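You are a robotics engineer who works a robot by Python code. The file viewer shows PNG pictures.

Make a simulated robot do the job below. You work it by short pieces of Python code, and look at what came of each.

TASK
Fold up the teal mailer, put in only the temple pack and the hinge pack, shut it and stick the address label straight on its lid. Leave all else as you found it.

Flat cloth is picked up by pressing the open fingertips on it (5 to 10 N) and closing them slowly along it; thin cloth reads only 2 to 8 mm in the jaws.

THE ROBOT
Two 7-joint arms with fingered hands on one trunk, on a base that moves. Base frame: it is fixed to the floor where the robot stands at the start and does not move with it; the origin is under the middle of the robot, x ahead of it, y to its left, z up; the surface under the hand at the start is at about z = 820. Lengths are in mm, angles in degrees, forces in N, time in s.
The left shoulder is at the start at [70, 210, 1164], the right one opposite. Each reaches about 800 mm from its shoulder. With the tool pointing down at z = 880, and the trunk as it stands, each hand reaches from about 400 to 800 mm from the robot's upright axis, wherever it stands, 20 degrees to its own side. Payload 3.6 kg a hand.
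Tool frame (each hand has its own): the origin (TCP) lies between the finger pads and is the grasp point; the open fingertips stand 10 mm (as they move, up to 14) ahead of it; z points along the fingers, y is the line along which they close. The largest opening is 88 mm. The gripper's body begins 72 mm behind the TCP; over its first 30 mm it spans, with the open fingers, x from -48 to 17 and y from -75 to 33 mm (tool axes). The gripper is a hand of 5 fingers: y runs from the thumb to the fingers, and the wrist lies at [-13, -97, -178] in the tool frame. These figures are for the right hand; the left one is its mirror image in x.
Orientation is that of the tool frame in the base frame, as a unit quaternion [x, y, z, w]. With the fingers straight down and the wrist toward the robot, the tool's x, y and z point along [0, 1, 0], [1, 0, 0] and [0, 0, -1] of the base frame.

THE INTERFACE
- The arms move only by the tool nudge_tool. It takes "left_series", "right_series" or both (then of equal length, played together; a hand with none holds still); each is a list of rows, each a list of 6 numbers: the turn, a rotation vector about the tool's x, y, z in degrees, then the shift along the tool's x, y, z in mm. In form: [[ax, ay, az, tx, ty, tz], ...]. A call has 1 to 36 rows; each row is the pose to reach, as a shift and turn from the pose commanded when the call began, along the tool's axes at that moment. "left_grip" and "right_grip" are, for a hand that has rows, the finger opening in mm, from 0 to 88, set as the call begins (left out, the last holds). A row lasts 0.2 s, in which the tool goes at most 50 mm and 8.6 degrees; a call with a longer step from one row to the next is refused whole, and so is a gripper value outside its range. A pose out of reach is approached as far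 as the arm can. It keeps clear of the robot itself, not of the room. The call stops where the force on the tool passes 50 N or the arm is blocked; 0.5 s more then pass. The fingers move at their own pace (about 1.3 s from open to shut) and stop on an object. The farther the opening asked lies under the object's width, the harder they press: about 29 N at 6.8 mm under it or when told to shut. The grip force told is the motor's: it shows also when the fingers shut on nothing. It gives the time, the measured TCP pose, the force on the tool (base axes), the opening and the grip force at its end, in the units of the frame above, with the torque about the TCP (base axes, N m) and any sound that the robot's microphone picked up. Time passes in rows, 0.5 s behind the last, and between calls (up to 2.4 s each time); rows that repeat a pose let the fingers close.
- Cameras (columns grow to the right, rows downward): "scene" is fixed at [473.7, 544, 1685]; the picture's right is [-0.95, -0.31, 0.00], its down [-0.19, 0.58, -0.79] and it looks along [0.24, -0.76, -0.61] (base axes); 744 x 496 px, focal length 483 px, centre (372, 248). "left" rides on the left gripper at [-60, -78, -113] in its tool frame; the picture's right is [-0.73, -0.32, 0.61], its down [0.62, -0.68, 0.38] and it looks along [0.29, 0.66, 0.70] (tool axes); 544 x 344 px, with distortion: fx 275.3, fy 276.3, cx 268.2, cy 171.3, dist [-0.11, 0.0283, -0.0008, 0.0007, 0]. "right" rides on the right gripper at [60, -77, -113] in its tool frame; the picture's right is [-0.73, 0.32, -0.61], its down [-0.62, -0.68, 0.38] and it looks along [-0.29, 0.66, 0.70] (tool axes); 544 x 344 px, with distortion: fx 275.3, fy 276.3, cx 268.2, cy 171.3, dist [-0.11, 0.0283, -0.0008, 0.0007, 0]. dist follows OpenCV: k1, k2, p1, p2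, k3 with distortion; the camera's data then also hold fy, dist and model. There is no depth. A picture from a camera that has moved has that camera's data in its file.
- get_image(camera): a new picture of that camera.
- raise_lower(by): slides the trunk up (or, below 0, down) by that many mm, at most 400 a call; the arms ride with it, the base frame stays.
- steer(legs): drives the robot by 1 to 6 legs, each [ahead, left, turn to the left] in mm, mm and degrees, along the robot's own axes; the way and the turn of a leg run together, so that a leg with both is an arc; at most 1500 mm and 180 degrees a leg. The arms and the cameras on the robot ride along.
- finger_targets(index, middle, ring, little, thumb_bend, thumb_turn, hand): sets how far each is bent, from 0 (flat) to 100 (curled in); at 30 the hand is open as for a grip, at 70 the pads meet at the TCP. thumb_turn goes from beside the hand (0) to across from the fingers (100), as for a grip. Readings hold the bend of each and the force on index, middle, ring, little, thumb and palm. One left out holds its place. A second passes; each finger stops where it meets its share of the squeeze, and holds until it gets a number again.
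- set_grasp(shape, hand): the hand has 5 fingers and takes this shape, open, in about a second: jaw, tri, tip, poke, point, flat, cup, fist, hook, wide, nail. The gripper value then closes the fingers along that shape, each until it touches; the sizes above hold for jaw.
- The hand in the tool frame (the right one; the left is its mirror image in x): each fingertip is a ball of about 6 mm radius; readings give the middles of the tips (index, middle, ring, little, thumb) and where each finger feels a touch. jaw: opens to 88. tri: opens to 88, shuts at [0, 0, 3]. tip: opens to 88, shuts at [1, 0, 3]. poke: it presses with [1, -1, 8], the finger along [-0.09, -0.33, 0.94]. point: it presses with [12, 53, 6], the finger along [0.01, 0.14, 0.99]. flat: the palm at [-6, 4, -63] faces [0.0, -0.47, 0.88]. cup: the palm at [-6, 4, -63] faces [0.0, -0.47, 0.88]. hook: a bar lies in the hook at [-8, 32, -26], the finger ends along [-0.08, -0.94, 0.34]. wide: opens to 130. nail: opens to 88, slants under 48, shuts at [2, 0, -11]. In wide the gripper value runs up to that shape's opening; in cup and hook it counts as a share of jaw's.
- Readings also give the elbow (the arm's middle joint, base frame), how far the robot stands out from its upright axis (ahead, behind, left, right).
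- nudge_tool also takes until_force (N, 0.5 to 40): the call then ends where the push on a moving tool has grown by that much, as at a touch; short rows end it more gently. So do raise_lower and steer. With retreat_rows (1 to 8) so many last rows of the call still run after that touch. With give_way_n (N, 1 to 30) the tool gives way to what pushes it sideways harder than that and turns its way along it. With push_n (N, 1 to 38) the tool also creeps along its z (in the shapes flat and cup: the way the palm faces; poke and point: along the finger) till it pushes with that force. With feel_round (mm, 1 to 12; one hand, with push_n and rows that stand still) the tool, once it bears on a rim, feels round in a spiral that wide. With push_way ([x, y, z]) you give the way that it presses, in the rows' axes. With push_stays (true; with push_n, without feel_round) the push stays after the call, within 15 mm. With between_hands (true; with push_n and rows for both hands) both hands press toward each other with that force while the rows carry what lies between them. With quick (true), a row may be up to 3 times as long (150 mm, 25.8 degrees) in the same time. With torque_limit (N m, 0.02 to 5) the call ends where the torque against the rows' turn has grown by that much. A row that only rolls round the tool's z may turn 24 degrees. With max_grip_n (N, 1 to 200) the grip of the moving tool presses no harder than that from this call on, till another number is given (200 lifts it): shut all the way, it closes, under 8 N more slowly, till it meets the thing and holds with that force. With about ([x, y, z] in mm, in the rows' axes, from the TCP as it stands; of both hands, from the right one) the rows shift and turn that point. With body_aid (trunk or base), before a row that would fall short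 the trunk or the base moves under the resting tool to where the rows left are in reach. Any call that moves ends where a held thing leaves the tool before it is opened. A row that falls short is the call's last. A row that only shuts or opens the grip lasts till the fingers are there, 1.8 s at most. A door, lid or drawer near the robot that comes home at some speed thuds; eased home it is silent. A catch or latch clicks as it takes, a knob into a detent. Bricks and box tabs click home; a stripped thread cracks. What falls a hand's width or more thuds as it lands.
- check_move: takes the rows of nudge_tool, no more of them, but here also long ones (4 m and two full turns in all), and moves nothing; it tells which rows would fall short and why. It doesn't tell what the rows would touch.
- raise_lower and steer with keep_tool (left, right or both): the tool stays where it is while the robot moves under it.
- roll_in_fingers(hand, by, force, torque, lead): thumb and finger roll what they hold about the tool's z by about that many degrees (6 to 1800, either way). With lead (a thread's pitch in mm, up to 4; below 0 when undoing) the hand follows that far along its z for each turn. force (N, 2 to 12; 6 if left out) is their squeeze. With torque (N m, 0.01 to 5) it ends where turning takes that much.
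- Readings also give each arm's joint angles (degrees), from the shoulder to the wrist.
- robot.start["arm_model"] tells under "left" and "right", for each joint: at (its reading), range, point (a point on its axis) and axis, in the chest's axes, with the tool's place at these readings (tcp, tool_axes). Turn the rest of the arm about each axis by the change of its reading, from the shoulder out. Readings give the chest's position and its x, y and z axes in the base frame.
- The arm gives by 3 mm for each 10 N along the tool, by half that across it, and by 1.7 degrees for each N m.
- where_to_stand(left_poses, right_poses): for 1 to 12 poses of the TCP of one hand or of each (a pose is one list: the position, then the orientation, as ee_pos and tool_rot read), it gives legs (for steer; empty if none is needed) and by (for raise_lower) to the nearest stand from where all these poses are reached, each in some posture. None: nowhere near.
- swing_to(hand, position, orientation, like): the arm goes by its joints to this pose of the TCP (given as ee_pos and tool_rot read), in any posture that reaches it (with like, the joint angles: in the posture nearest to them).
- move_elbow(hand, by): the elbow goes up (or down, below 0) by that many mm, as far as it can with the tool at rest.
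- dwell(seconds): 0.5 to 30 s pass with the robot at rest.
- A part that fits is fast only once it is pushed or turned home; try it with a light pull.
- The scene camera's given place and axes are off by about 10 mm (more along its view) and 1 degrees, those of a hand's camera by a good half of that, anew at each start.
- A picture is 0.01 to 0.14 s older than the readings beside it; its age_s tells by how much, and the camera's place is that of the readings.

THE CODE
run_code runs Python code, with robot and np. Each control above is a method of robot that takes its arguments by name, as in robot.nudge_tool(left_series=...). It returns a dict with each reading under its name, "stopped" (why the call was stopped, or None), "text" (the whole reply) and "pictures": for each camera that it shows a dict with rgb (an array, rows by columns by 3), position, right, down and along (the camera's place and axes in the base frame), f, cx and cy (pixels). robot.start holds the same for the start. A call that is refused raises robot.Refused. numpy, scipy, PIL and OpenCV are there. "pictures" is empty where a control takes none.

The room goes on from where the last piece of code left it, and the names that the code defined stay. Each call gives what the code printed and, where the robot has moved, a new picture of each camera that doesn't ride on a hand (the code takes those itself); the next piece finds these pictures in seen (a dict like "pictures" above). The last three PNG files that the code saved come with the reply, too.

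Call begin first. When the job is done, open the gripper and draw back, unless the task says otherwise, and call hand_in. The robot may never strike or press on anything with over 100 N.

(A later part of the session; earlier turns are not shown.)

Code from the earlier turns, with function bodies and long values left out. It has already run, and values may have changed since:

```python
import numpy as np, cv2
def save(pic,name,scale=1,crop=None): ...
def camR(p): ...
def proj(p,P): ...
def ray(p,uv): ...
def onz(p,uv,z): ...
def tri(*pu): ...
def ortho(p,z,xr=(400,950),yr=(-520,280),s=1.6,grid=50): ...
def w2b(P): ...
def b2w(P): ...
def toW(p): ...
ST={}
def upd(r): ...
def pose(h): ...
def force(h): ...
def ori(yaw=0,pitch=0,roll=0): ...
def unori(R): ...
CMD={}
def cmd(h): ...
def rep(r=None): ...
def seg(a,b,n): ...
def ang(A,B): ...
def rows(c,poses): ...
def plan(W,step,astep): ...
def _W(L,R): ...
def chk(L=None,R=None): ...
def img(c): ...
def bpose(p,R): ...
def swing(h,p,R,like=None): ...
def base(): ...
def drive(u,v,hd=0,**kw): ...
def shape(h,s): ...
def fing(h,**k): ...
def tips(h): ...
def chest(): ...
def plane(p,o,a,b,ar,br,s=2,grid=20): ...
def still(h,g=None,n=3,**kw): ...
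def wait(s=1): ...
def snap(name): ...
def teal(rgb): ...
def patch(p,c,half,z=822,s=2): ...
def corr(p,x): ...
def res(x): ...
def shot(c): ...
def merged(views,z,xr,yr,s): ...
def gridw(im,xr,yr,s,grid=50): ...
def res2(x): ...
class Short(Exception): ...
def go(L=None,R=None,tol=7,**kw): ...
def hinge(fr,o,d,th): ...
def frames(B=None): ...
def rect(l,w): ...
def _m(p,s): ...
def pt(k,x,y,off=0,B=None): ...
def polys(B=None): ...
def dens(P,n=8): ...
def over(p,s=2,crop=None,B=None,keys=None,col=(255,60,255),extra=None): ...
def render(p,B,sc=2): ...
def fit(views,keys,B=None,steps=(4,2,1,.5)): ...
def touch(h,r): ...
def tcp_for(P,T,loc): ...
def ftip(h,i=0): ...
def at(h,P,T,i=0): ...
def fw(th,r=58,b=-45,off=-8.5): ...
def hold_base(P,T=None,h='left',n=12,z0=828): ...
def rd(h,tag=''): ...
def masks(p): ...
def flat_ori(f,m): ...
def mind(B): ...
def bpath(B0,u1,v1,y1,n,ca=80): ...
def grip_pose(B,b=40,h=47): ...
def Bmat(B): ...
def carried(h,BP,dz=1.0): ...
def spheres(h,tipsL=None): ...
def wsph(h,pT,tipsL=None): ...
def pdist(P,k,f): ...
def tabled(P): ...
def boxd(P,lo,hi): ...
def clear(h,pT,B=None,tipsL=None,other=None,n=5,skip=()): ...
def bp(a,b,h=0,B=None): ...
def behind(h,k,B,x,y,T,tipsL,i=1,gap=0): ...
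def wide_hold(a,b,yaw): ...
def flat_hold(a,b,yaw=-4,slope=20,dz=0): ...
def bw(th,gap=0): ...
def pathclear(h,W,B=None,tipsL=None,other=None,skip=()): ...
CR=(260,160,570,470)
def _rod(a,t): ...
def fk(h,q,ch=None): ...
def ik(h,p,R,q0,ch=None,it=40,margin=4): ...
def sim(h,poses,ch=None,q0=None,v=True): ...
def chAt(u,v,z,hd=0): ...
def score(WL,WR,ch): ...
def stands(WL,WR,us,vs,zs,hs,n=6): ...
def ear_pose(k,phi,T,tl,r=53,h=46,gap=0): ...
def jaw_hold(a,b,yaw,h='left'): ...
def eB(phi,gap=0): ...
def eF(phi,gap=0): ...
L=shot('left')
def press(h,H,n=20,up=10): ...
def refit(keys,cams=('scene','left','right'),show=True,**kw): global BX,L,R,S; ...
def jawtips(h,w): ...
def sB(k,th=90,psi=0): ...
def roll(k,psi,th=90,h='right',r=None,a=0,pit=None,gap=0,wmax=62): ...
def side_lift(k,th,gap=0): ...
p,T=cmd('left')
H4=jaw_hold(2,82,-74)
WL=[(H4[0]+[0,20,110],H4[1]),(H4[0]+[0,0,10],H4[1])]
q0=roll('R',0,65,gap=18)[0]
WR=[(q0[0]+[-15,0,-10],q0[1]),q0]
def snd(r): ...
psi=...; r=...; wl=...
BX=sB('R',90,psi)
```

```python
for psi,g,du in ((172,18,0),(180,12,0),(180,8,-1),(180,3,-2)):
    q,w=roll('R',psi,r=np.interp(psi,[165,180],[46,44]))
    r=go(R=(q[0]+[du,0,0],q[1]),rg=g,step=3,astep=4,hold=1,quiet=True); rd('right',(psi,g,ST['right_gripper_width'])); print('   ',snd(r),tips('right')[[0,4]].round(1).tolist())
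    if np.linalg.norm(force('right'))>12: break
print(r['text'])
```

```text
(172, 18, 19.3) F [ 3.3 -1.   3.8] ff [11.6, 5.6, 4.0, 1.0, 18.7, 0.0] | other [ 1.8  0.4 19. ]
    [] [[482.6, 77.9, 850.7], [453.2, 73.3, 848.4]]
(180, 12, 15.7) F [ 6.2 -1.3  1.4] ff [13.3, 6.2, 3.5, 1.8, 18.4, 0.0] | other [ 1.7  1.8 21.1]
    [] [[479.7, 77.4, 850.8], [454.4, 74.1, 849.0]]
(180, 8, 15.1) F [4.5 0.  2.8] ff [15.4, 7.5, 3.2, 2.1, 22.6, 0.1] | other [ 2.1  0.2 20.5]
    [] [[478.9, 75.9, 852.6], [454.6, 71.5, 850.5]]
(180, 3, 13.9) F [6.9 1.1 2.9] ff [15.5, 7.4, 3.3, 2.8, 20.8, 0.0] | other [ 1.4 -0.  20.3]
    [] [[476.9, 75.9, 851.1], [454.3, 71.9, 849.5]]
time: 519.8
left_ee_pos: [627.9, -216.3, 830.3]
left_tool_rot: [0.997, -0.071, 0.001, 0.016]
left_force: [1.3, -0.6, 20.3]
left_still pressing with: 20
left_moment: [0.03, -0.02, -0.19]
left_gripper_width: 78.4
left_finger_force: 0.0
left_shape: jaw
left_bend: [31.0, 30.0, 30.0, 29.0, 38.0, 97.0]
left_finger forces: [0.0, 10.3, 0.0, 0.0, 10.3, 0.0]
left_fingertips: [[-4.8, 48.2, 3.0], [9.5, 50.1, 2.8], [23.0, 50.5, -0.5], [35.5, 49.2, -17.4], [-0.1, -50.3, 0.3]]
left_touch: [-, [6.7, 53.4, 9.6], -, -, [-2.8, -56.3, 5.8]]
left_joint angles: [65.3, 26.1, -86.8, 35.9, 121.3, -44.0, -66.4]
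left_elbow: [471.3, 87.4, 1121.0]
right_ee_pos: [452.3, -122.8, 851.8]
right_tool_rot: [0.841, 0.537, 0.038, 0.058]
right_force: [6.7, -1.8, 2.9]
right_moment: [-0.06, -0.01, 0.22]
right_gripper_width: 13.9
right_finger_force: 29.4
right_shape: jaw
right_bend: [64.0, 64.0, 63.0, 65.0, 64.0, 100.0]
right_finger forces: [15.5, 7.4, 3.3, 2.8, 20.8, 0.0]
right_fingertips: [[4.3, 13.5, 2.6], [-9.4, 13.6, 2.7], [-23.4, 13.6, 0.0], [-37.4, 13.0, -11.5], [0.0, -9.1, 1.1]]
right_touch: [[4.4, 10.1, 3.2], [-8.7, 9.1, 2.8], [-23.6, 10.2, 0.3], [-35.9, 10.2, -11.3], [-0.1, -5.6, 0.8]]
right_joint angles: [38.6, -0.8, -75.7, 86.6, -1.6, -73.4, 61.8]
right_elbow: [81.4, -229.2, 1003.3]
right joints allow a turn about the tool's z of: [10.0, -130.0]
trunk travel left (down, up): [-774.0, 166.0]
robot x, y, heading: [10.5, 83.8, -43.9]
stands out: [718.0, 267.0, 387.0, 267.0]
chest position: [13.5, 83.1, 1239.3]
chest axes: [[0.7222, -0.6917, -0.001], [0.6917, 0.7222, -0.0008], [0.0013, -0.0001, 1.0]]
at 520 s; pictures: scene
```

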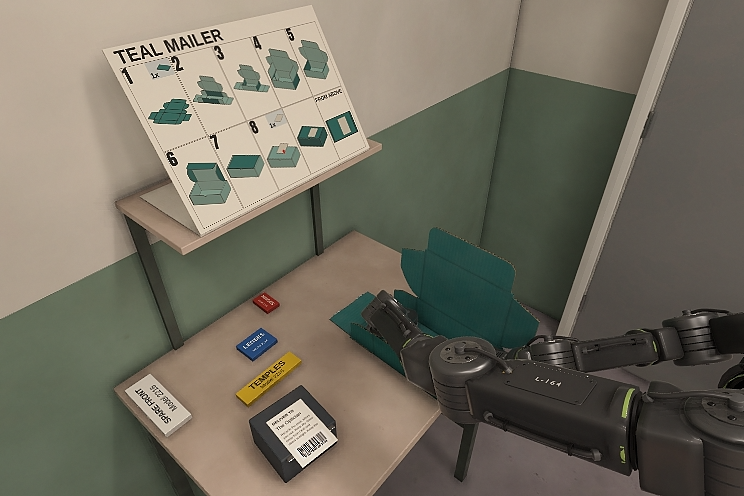

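```python
p,T=cmd('right'); r=go(R=(p+[2,0,0.7],T),hold=1)
p,T=cmd('left'); go(L=[(p+[0,0,25],T),(p+[0,10,90],T)],step=15,quiet=True)
VP=(np.array([640,150,935.]),ori(-100,-5))
print(clear('left',VP)); chk(L=VP)
```

```text
L p[661.4, 57.6, 830.8] o[-74.0, 2.4, 0.4] F[1.4, 1.8, 20.2] w78.9 ff[0.1, 11.9, 0.0, 0.0, 8.2, 0.0] j[65, 25, -86, 35, 121, -44, -67]
R p[459.9, 71.8, 852.2] o[-1.1, 7.6, 0.2] F[-4.4, 0.9, -0.9] w7.2 ff[8.2, 2.8, 1.1, 2.0, 18.5, 0.0] j[38, 0, -75, 86, -1, -73, 61]
[(41, 'iT', 'F'), (44, 'mT', 'F'), (48, 'rT', 'F'), (49, 'i', 'F'), (54, 'm', 'F')]
every row is in reach
left fingertips at the last pose, as now bent (base frame): [[614.0, -160.0, 927.0], [625.0, -170.0, 926.0], [635.0, -179.0, 929.0], [646.0, -185.0, 947.0], [672.0, -82.0, 937.0]]
at 526 s; pictures: scene
```

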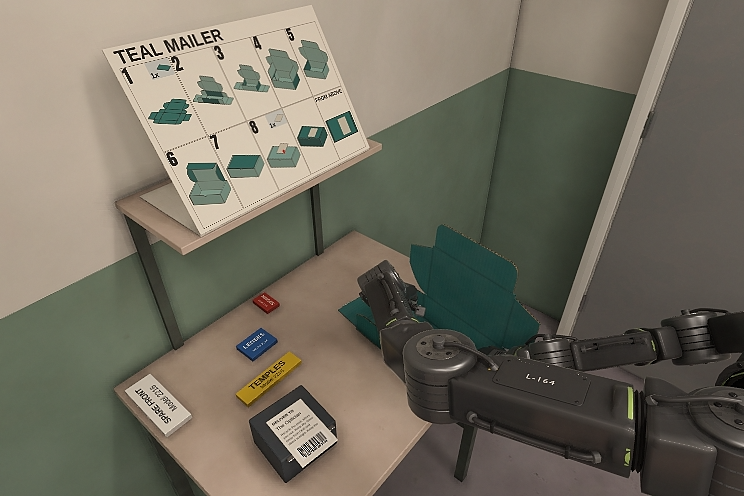

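```python
print({k:v for k,v in ST.items() if not k.startswith(('left','right'))})
refit([],SR=90,S2R=90,S3R=90); rep()
```

```text
{'stopped': None, 'time': 525.4, 'trunk travel left (down, up)': [-774.0, 166.0], 'robot x, y, heading': [10.5, 83.8, -43.9], 'stands out': [715.0, 267.0, 435.0, 267.0], 'chest position': [16.4, 82.3, 1239.1], 'chest axes': [[0.7222, -0.6917, -0.0032], [0.6917, 0.7222, -0.0014], [0.0032, -0.0012, 1.0]], 'arm_model': {'left': {'at': [90.43, 56.84, -79.02, 116.26, 63.38, -80.91, 59.69], 'range': [[-66.0, 170.0], [-23.0, 147.0], [-147.0, 147.0], [2.0, 144.0], [-164.0, 164.0], [-81.0, 81.0], [-172.0, 172.0]], 'point': [[67.1, 142.6, 0.3], [67.1, 210.5, 0.3], [117.5, 287.5, 0.8], [258.8, 451.7, 7.7], [329.6, 387.2, 26.8], [427.3, 218.5, 61.6], [460.5, 218.5, 17.8]], 'axis': [[0.0, -1.0, 0.0002], [-0.01, 0.0002, 1.0], [-0.5469, -0.8372, -0.0053], [0.1692, -0.1043, -0.98], [-0.4932, 0.8519, -0.1758], [-0.687, -0.5055, -0.522], [-0.6048, -0.0004, 0.7964]], 'slides': [False, False, False, False, False, False, False], 'tcp': [524.8, 206.0, -115.9], 'tool_axes': [[-0.001, 1.0, -0.0003], [1.0, 0.001, 0.0037], [0.0037, -0.0003, -1.0]]}, 'right': {'at': [-22.55, 123.47, 23.03, 121.69, 82.76, -46.99, 58.07], 'range': [[-66.0, 170.0], [-23.0, 147.0], [-147.0, 147.0], [2.0, 144.0], [-164.0, 164.0], [-81.0, 81.0], [-172.0, 172.0]], 'point': [[67.1, -142.2, 0.3], [67.1, -210.1, 0.4], [86.5, -286.8, 47.3], [160.0, -459.7, 155.4], [247.2, -419.1, 138.4], [389.6, -296.0, 77.1], [422.9, -295.9, 33.3]], 'axis': [[0.0, -1.0, 0.0002], [-0.9245, 0.0001, 0.3812], [0.2102, -0.8341, 0.51], [-0.0691, 0.5077, 0.8588], [0.7194, 0.6218, -0.3097], [0.677, -0.5277, 0.5131], [0.6045, 0.0009, -0.7966]], 'slides': [False, False, False, False, False, False, False], 'tcp': [487.1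, -283.2, -100.4], 'tool_axes': [[-0.0017, 1.0, -0.0002], [1.0, 0.0017, 0.0034], [0.0034, -0.0002, -1.0]]}}, 'stopped in row 7 (left hand)': "the force on the tool changed by as much as was asked; the commanded pose now lies on the row's line, as far along as the tool got", 'stopped in row 10 (left hand)': "the force on the tool changed by as much as was asked; the commanded pose now lies on the row's line, as far along as the tool got", 'stopped in row 13 (left hand)': "the force on the tool changed by as much as was asked; the commanded pose now lies on the row's line, as far along as the tool got", 'stopped in row 14 (right hand)': "the force on the tool changed by as much as was asked; the commanded pose now lies on the row's line, as far along as the tool got", 'stopped in row 9 (left hand)': "the force on the tool changed by as much as was asked; the commanded pose now lies on the row's line, as far along as the tool got", 'stopped in row 8 (left hand)': "the force on the tool changed by as much as was asked; the commanded pose now lies on the row's line, as far along as the tool got", 'stopped in row 11 (left hand)': "the force on the tool changed by as much as was asked; the commanded pose now lies on the row's line, as far along as the tool got", 'heard': 'click, click'}
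L p[661.9, 67.9, 912.3] o[-73.9, 1.4, -0.1] F[-0.5, 0.1, -1.0] w81.0 ff[0.1, 0.1, 0.0, 0.0, 0.1, 0.0] j[75, 37, -92, 56, 116, -44, -50]
R p[464.3, 71.5, 852.0] o[-1.1, 7.8, 0.2] F[-0.7, -0.4, -0.5] w6.5 ff[9.6, 2.5, 1.6, 1.5, 15.2, 0.0] j[38, 0, -75, 86, -1, -73, 61]
at 529 s; pictures: a.png, l.png, r.png
```

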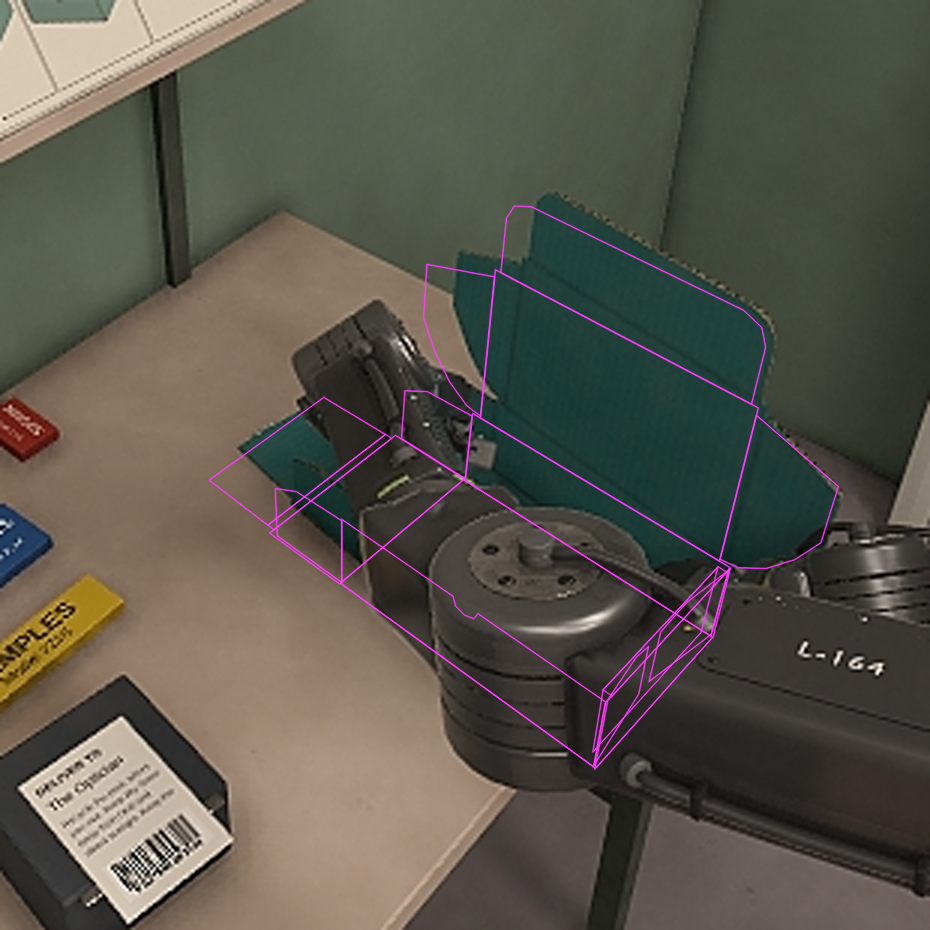

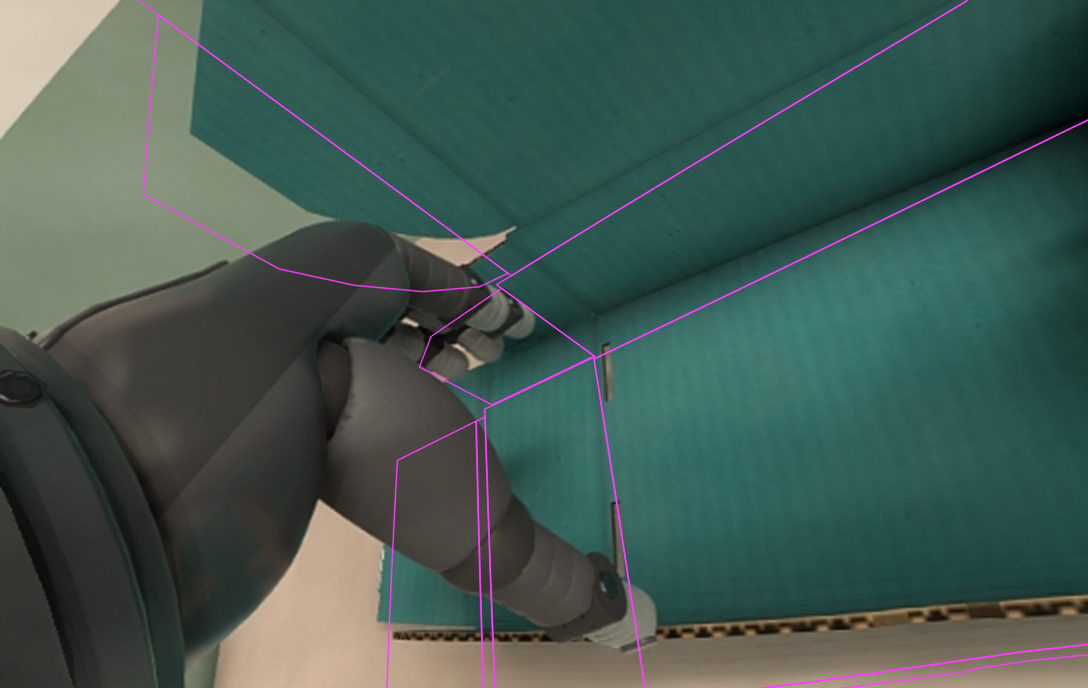

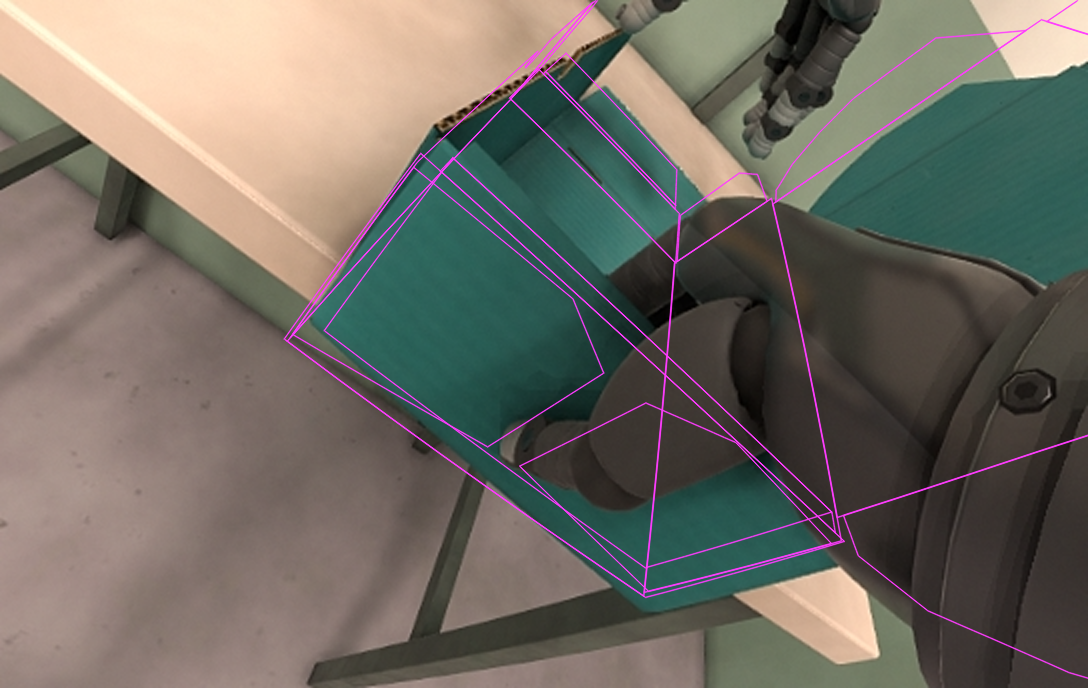

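```python
def upd(r):
    for k,v in r.items():
        if k not in('pictures','text','heard','arm_model') and not k.startswith('stopped in'): ST[k]=v
    if r.get('heard'): print('   HEARD:',r['heard'])
    return r
for k in [k for k in ST if k in('heard','arm_model') or k.startswith('stopped in')]: ST.pop(k)
p,T=pose('left'); go(L=[(p+[0,10,40],T),([520,260,990],ori(-45,0))],quiet=True)
p,T=pose('right'); chk(R=(p+[25,0,1],ori(0,2)))
go(R=(p+[25,0,1],ori(0,2)),step=5,astep=2,hold=1)
still('right',16,n=3); still('right',45,n=4)
p,T=pose('right'); go(R=(p+[-3,0,75],ori(0,8)),step=12)
refit(['u','v','yaw','B'],u=600,eFR=90,eBR=90)
```

```text
every row is in reach
right fingertips at the last pose, as now bent (base frame): [[485.0, -131.0, 851.0], [479.0, -144.0, 852.0], [472.0, -156.0, 856.0], [466.0, -168.0, 866.0], [467.0, -129.0, 853.0]]
L p[517.6, 257.2, 988.4] o[-45.0, 0.0, 0.2] F[-0.0, -0.9, -0.7] w81.0 ff[0.0, 0.0, 0.0, 0.0, 0.0, 0.1] j[87, 89, -101, 118, 78, -41, 7]
R p[487.0, 71.7, 854.9] o[0.1, 2.4, 0.1] F[0.5, 0.1, -0.6] w4.8 ff[4.9, 0.7, 0.1, 0.7, 6.2, 0.1] j[49, -2, -80, 78, 13, -71, 63]
   HEARD: click, click
L p[517.6, 257.2, 988.5] o[-45.0, 0.0, 0.2] F[-0.2, 0.5, 0.8] w81.0 ff[0.1, 0.0, 0.1, 0.0, 0.1, 0.0] j[87, 89, -101, 118, 78, -41, 7]
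R p[485.6, 71.7, 929.8] o[0.1, 7.7, -0.1] F[0.2, 0.1, 0.7] w43.6 ff[0.0, 0.0, 0.0, 0.0, 0.0, 0.0] j[58, 0, -83, 91, 16, -79, 69]
fit {'u': 598.5, 'v': 53.5, 'yaw': -95.8, 'B': 88.0} 4818
at 544 s; pictures: scene, a.png, l.png, r.png
```

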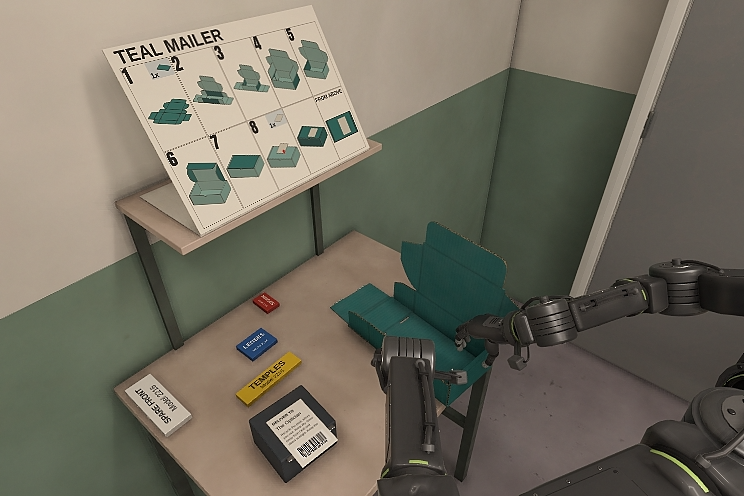

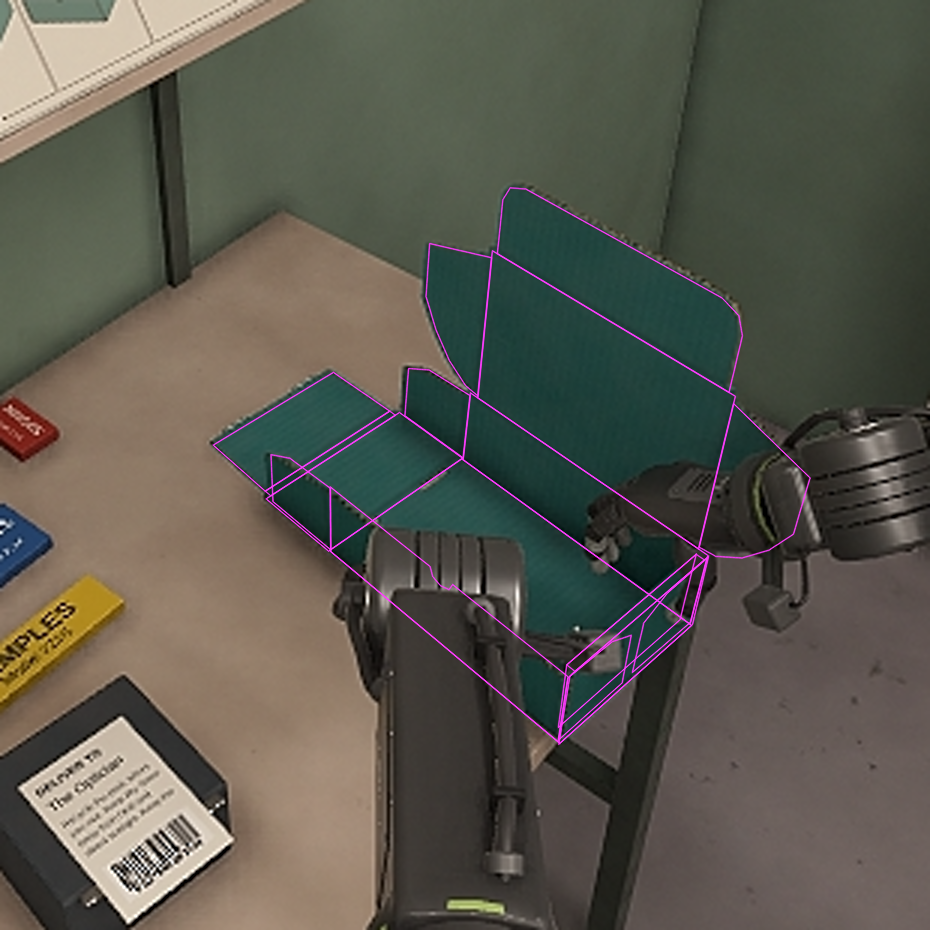

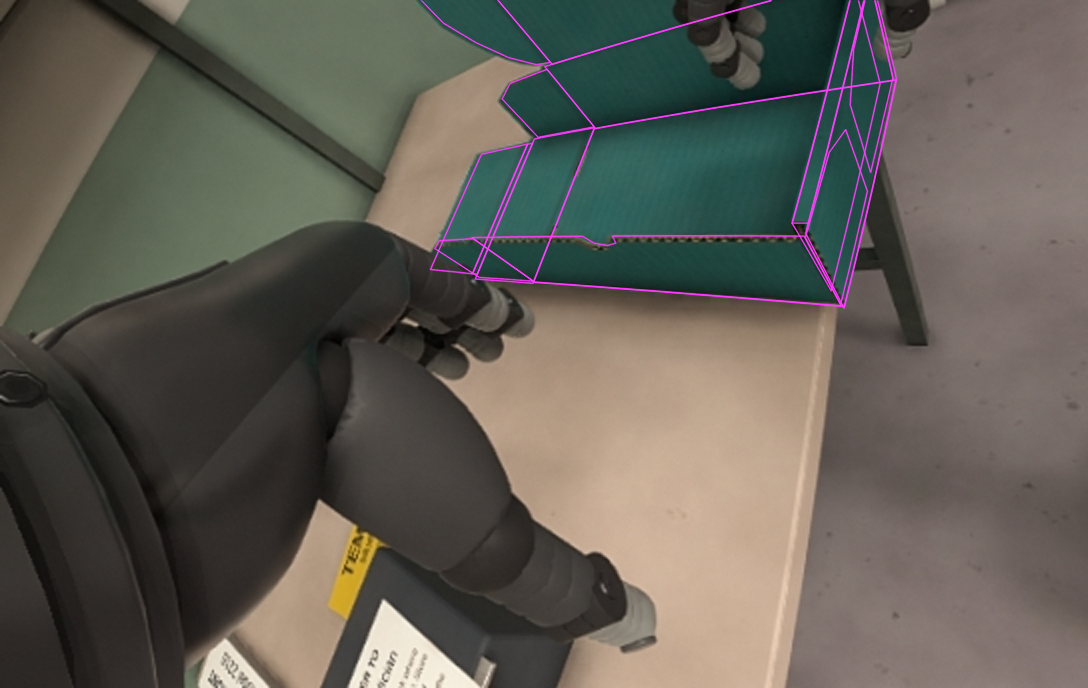

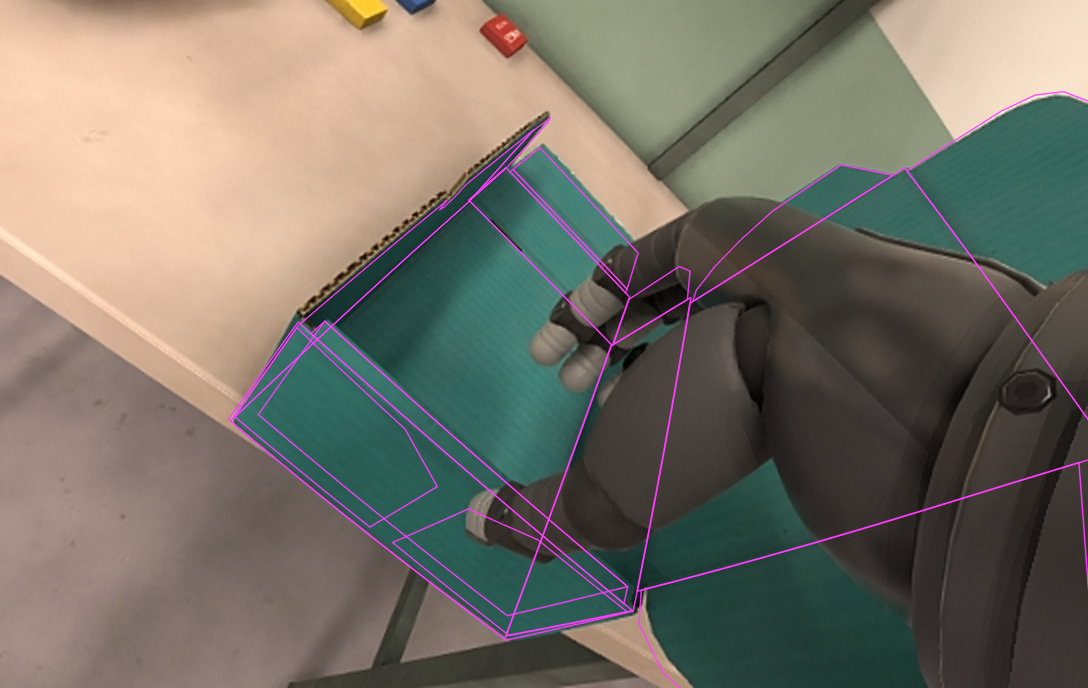

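```python
BX['F']=88
go(R=[([440,40,960],ori(5,8)),([400,-200,980],ori(20,5))],quiet=True)
def grip_pose(B,b=40,h=47,dy=0): return (pt('F',h,-b,-1,B),ori(B['yaw']+dy,0))
BP=bpath(BX,615,-20,0,9,ca=10)
print([min(mind(B).values()) for B in BP])
WLk=[grip_pose(B,dy=-3) for B in BP[::3]]
o=stands(WLk,[],(0,40,80),(-80,-20,40),(1170,1240),(-20,-10,0))
```

```text
[127, 116, 76, 42, 22, 35, 40, 38, 58, 66]
[(13.2, 40, -80, 1240, -20), (12.3, 40, -80, 1240, -10), (11.9, 0, -20, 1240, -20), (10.5, 40, 40, 1170, 0), (10.4, 40, -80, 1170, -10), (10.1, 0, 40, 1170, -10)]
at 549 s; pictures: scene
```

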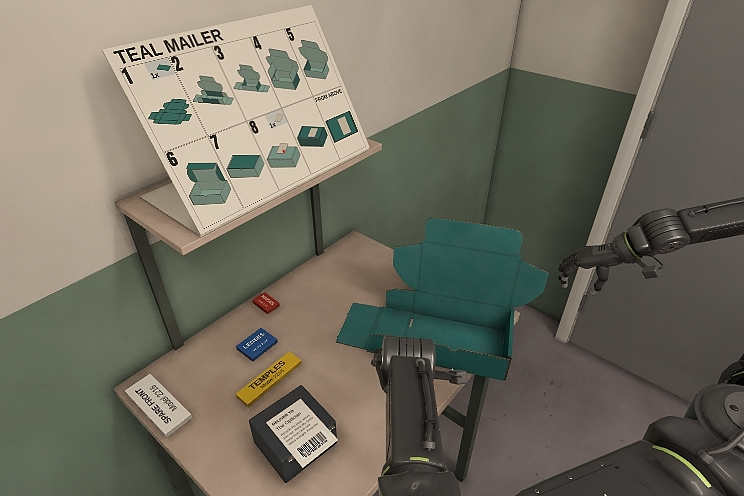

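```python
S=shot('scene'); best=None
print(onz(S,[[337,338],[352,303],[505,380]],821))
BX.update(u=570,v=-40,yaw=-38); refit(['u','v','yaw']); refit(['u','v','yaw','B','FR','FL','LID']); rep()
save(ortho(S,821,(380,1000),(-350,450),1.4),'s.png')
```

```text
[[789.9 154.9 821. ]
 [845.4  45.2 821. ]
 [433.7  -2.3 821. ]]
fit {'u': 572.0, 'v': -14.5, 'yaw': -63.8} 3723
fit {'u': 572.0, 'v': -14.5, 'yaw': -63.8, 'B': 88.0, 'FR': 0.0, 'FL': 0.0, 'LID': 1.0} 3676
L p[517.5, 256.7, 988.5] o[-45.0, 0.0, 0.2] F[0.1, -0.4, -0.1] w81.0 ff[0.1, 0.0, 0.0, 0.0, 0.0, 0.0] j[87, 88, -101, 118, 78, -40, 7]
R p[396.6, -202.5, 979.9] o[20.1, 5.3, 0.1] F[-0.6, -0.3, -0.4] w43.6 ff[0.0, 0.1, 0.0, 0.0, 0.0, 0.0] j[83, 56, -101, 119, 53, -40, 38]
at 555 s; pictures: l.png, r.png, s.png
```

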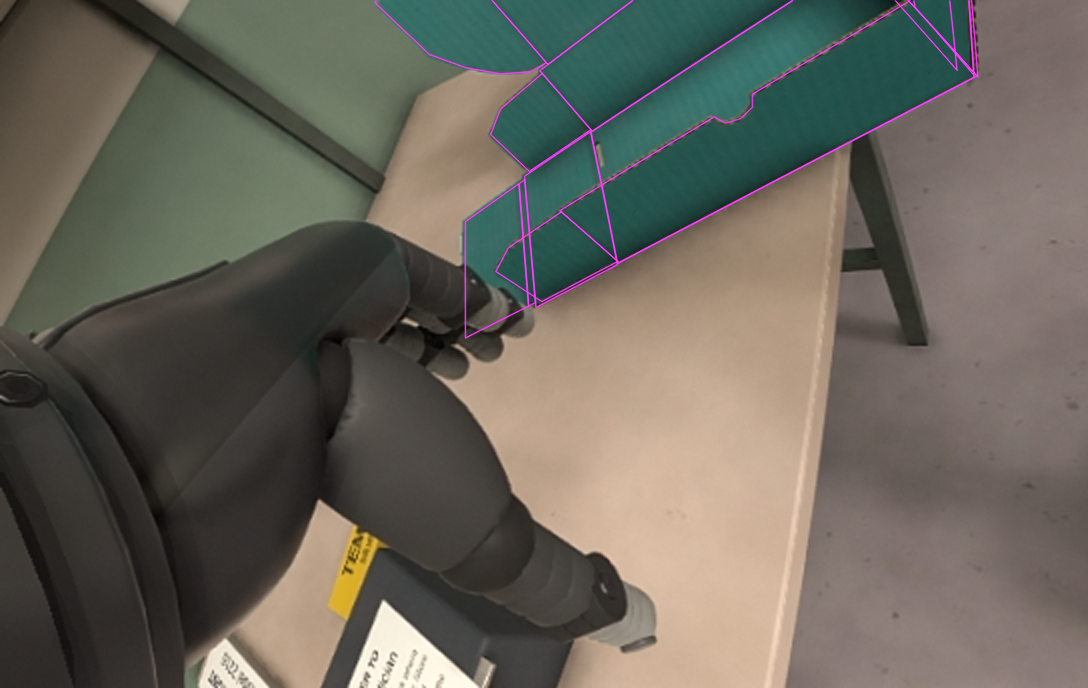

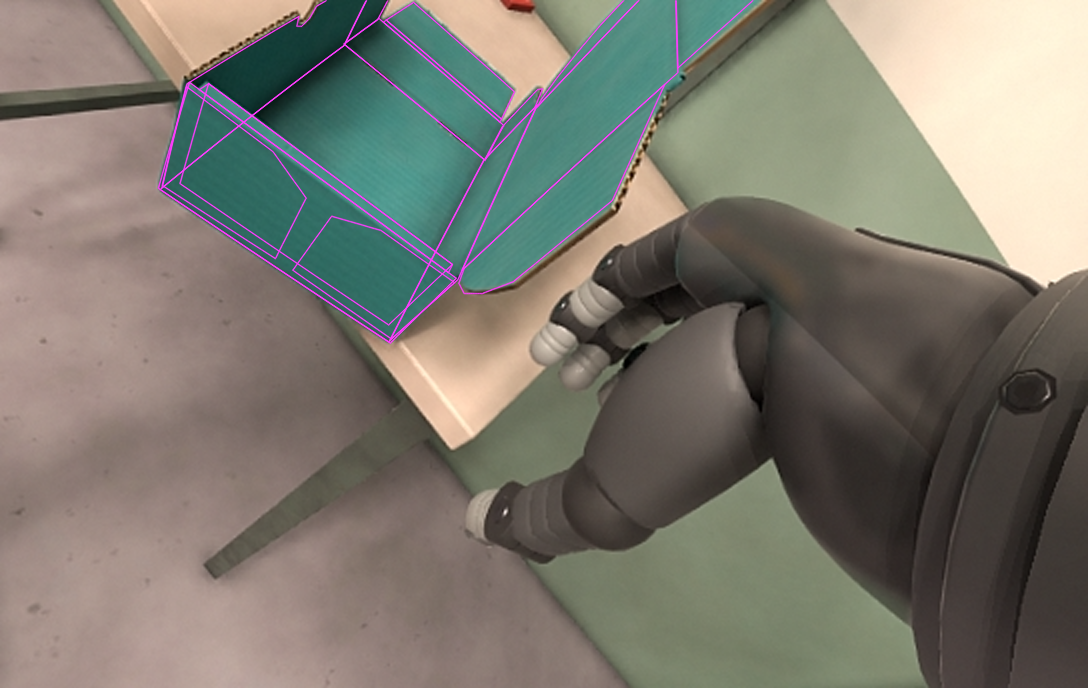

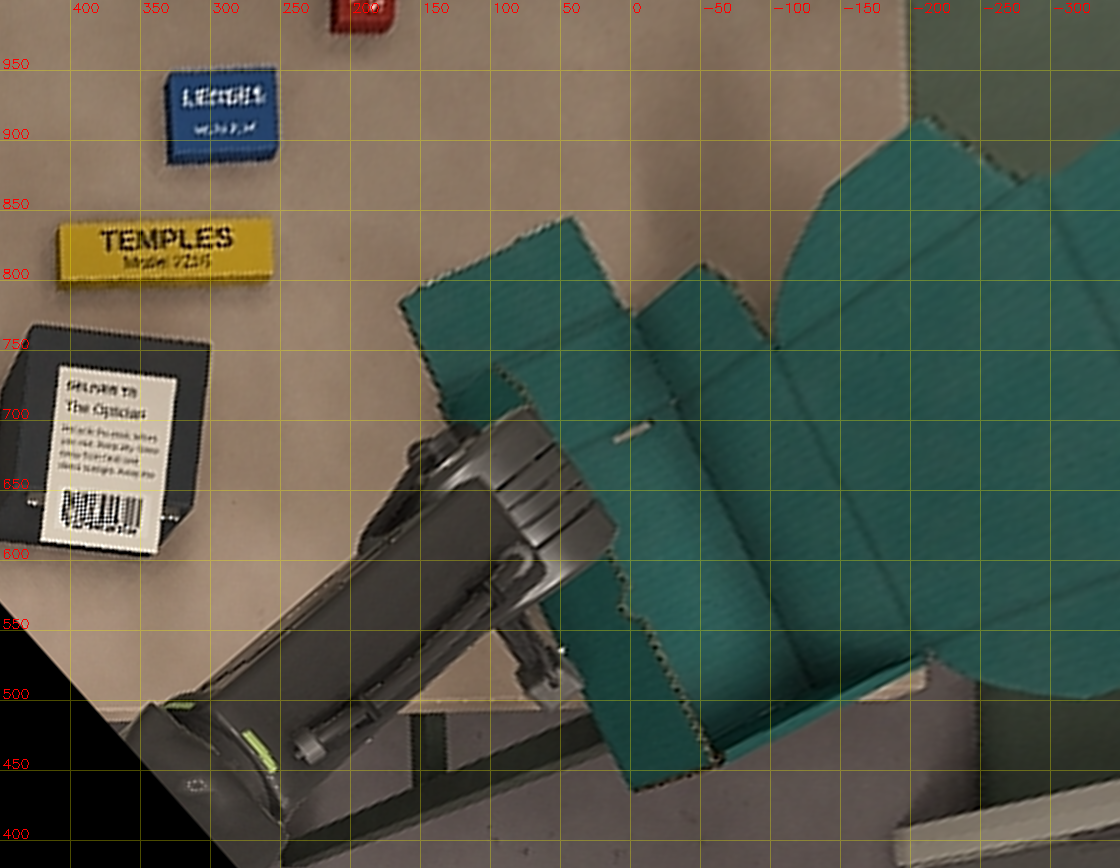

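```python
def free(L=None,R=None,minc=6,skip=(),lt=None,rt=None,**kw):
    W=_W(L,R); P=plan(W,10,4); n=len(next(iter(P.values()))); worst=(1e9,)
    for i in range(n):
        cur={h:(P[h][i] if h in P else pose(h)) for h in('left','right')}; tl={'left':lt,'right':rt}
        for h in W:
            o='left' if h=='right' else 'right'
            c=clear(h,cur[h],None,tl[h],wsph(o,cur[o],tl[o])[0],1,skip)[0]
            if c[0]<worst[0]: worst=(c[0],h,c[1],c[2],cur[h][0].round().tolist())
    print('free',worst)
    if worst[0]<minc: raise Short('path too close')
    kw.setdefault('quiet',True); return go(L=L,R=R,**kw)
def turn(h,tgts,dz=.5,minc=20):
    global BX,S
    for tgt in tgts:
        BP=bpath(BX,*tgt,4,ca=10); W=carried(h,BP,dz); dz=0
        o='left' if h=='right' else 'right'
        md=min(min(mind(B).values()) for B in BP); mo=min(clear(o,pose(o),B,n=1)[0][0] for B in BP); print('clear',md,mo)
        if min(md,mo)<minc: raise Short('box path')
        go(**{h[0].upper():W[1:]},step=10,astep=3,hold=2,quiet=True)
        S=shot('scene'); BX=fit([S],['u','v','yaw'],BP[-1]); BX={k:float(v) for k,v in BX.items()}
    rep(); save(over(S,3,CR),'a.png')
drive(0,-20,-20)
p,T=grip_pose(BX,b=25,dy=-3)
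chk(L=[(p+[0,0,65],T),(p,T)]+[grip_pose(B,b=25,dy=-3) for B in bpath(BX,610,-35,5,4,ca=10)])
free(L=[(p+[-10,30,90],T),(p+[0,0,65],T)],lg=50,lt=jawtips('left',50)); free(L=(p,T),step=15,hold=1)
r=still('left',0,n=5); refit(['u','v','yaw'],('scene',))
turn('left',[(590,-30,-40),(605,-35,-15),(612,-35,5)])
```

```text
L p[542.6, 161.3, 986.9] o[-45.0, 0.0, 0.2] F[-1.5, -0.2, -0.2] w81.0 ff[0.1, 0.0, 0.0, 0.1, 0.0, 0.1] j[87, 88, -101, 118, 78, -40, 7]
R p[422.8, -299.0, 980.3] o[20.0, 5.2, 0.0] F[0.6, -0.1, 0.2] w43.6 ff[0.0, 0.0, 0.0, 0.1, 0.0, 0.0] j[84, 56, -101, 119, 53, -40, 38]
base (array([  5.4, -12.7]), -19.700000000000003)
every row is in reach
left fingertips at the last pose, as now bent (base frame): [[521.0, -256.0, 866.0], [529.0, -243.0, 866.0], [535.0, -231.0, 869.0], [538.0, -218.0, 886.0], [432.0, -215.0, 868.0]]
free (42, 'left', 'iT', 'F', [558.0, 72.0, 938.0])
free (23, 'left', 'tT', 'F', [560.0, 65.0, 897.0])
fit {'u': 574.5, 'v': -11.5, 'yaw': -61.4} 2385
clear 70 93
fit {'u': np.float64(594.0), 'v': np.float64(-28.0), 'yaw': np.float64(-38.2)} 2435
clear 68 110
fit {'u': np.float64(606.0), 'v': np.float64(-37.5), 'yaw': np.float64(-15.0)} 2411
clear 72 171
fit {'u': np.float64(611.0), 'v': np.float64(-38.0), 'yaw': np.float64(2.6)} 2325
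L p[535.2, -16.8, 868.2] o[-2.1, -0.1, -0.1] F[-0.1, -1.0, 0.3] w0.1 ff[17.9, 6.7, 4.0, 0.6, 28.8, 0.0] j[58, 46, -88, 110, 23, -77, 93]
R p[422.3, -300.6, 980.0] o[20.0, 5.2, 0.0] F[0.8, 0.2, -0.6] w43.6 ff[0.1, 0.0, 0.0, 0.1, 0.0, 0.0] j[83, 56, -101, 119, 53, -40, 38]
at 574 s; pictures: scene, a.png
```

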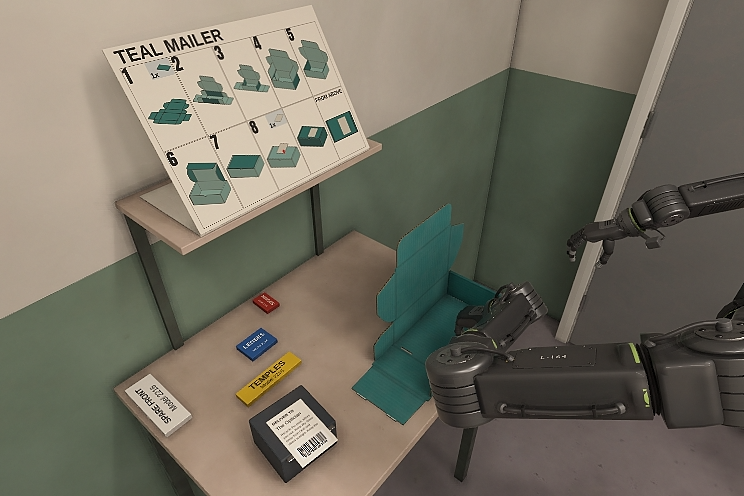

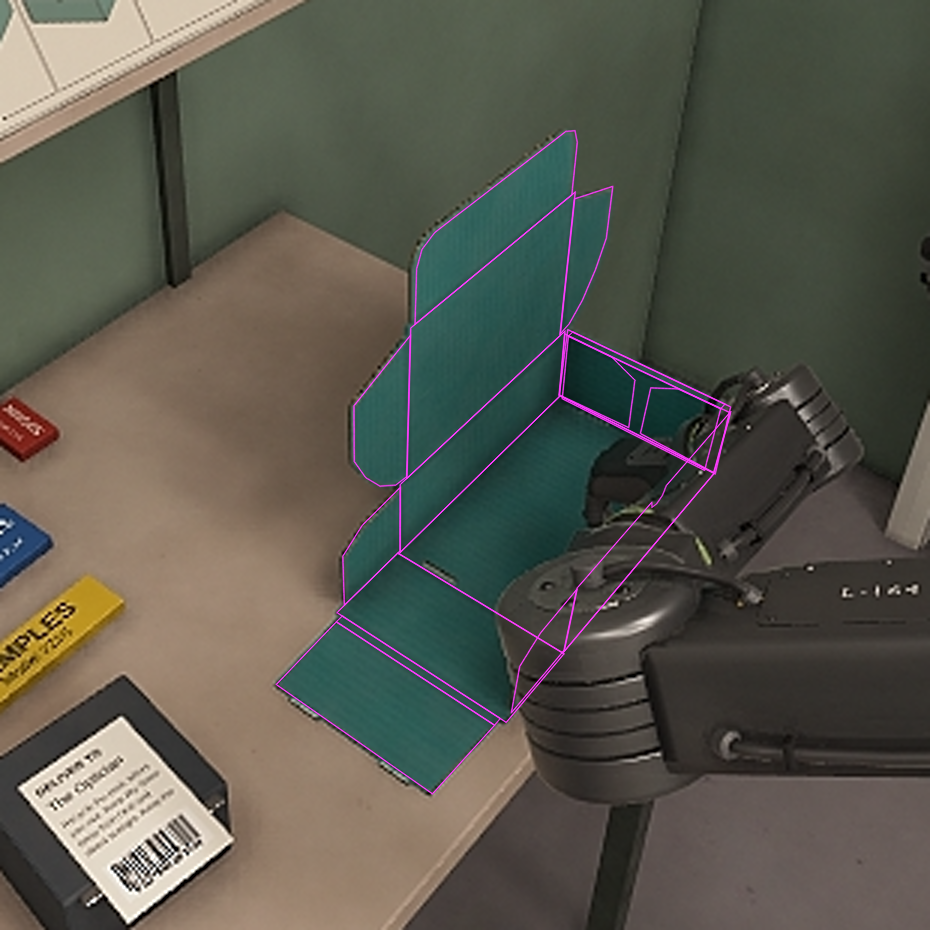

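```python
still('left',45,n=6)
p,T=pose('left'); free(L=(p+[0,0,70],T),step=15,minc=3)
free(L=([560,60,925],ori(-40,8)))
refit(['u','v','yaw']); save(L,'l.png',2)
WRk=[grip_pose(B,b=-25,dy=3+max(0,B['yaw'])*.12) for B in bpath(BX,582,20,90,4,ca=10)]
o=stands([],WRk,(0,40,80),(20,80,140),(1170,1240),(10,20,30))
```

```text
free (18, 'left', 'tT', 'F', [535.0, -17.0, 878.0])
free (21, 'left', 'tT', 'F', [557.0, 52.0, 926.0])
fit {'u': 610.5, 'v': -36.0, 'yaw': 2.6} 4192
[(21.0, 0, 80, 1240, 30), (20.4, 0, 20, 1240, 30), (19.6, 40, 140, 1240, 20), (18.4, 0, 140, 1240, 30), (18.0, 0, 80, 1170, 20), (17.5, 40, 80, 1170, 10)]
at 580 s; pictures: scene, a.png, r.png, l.png
```

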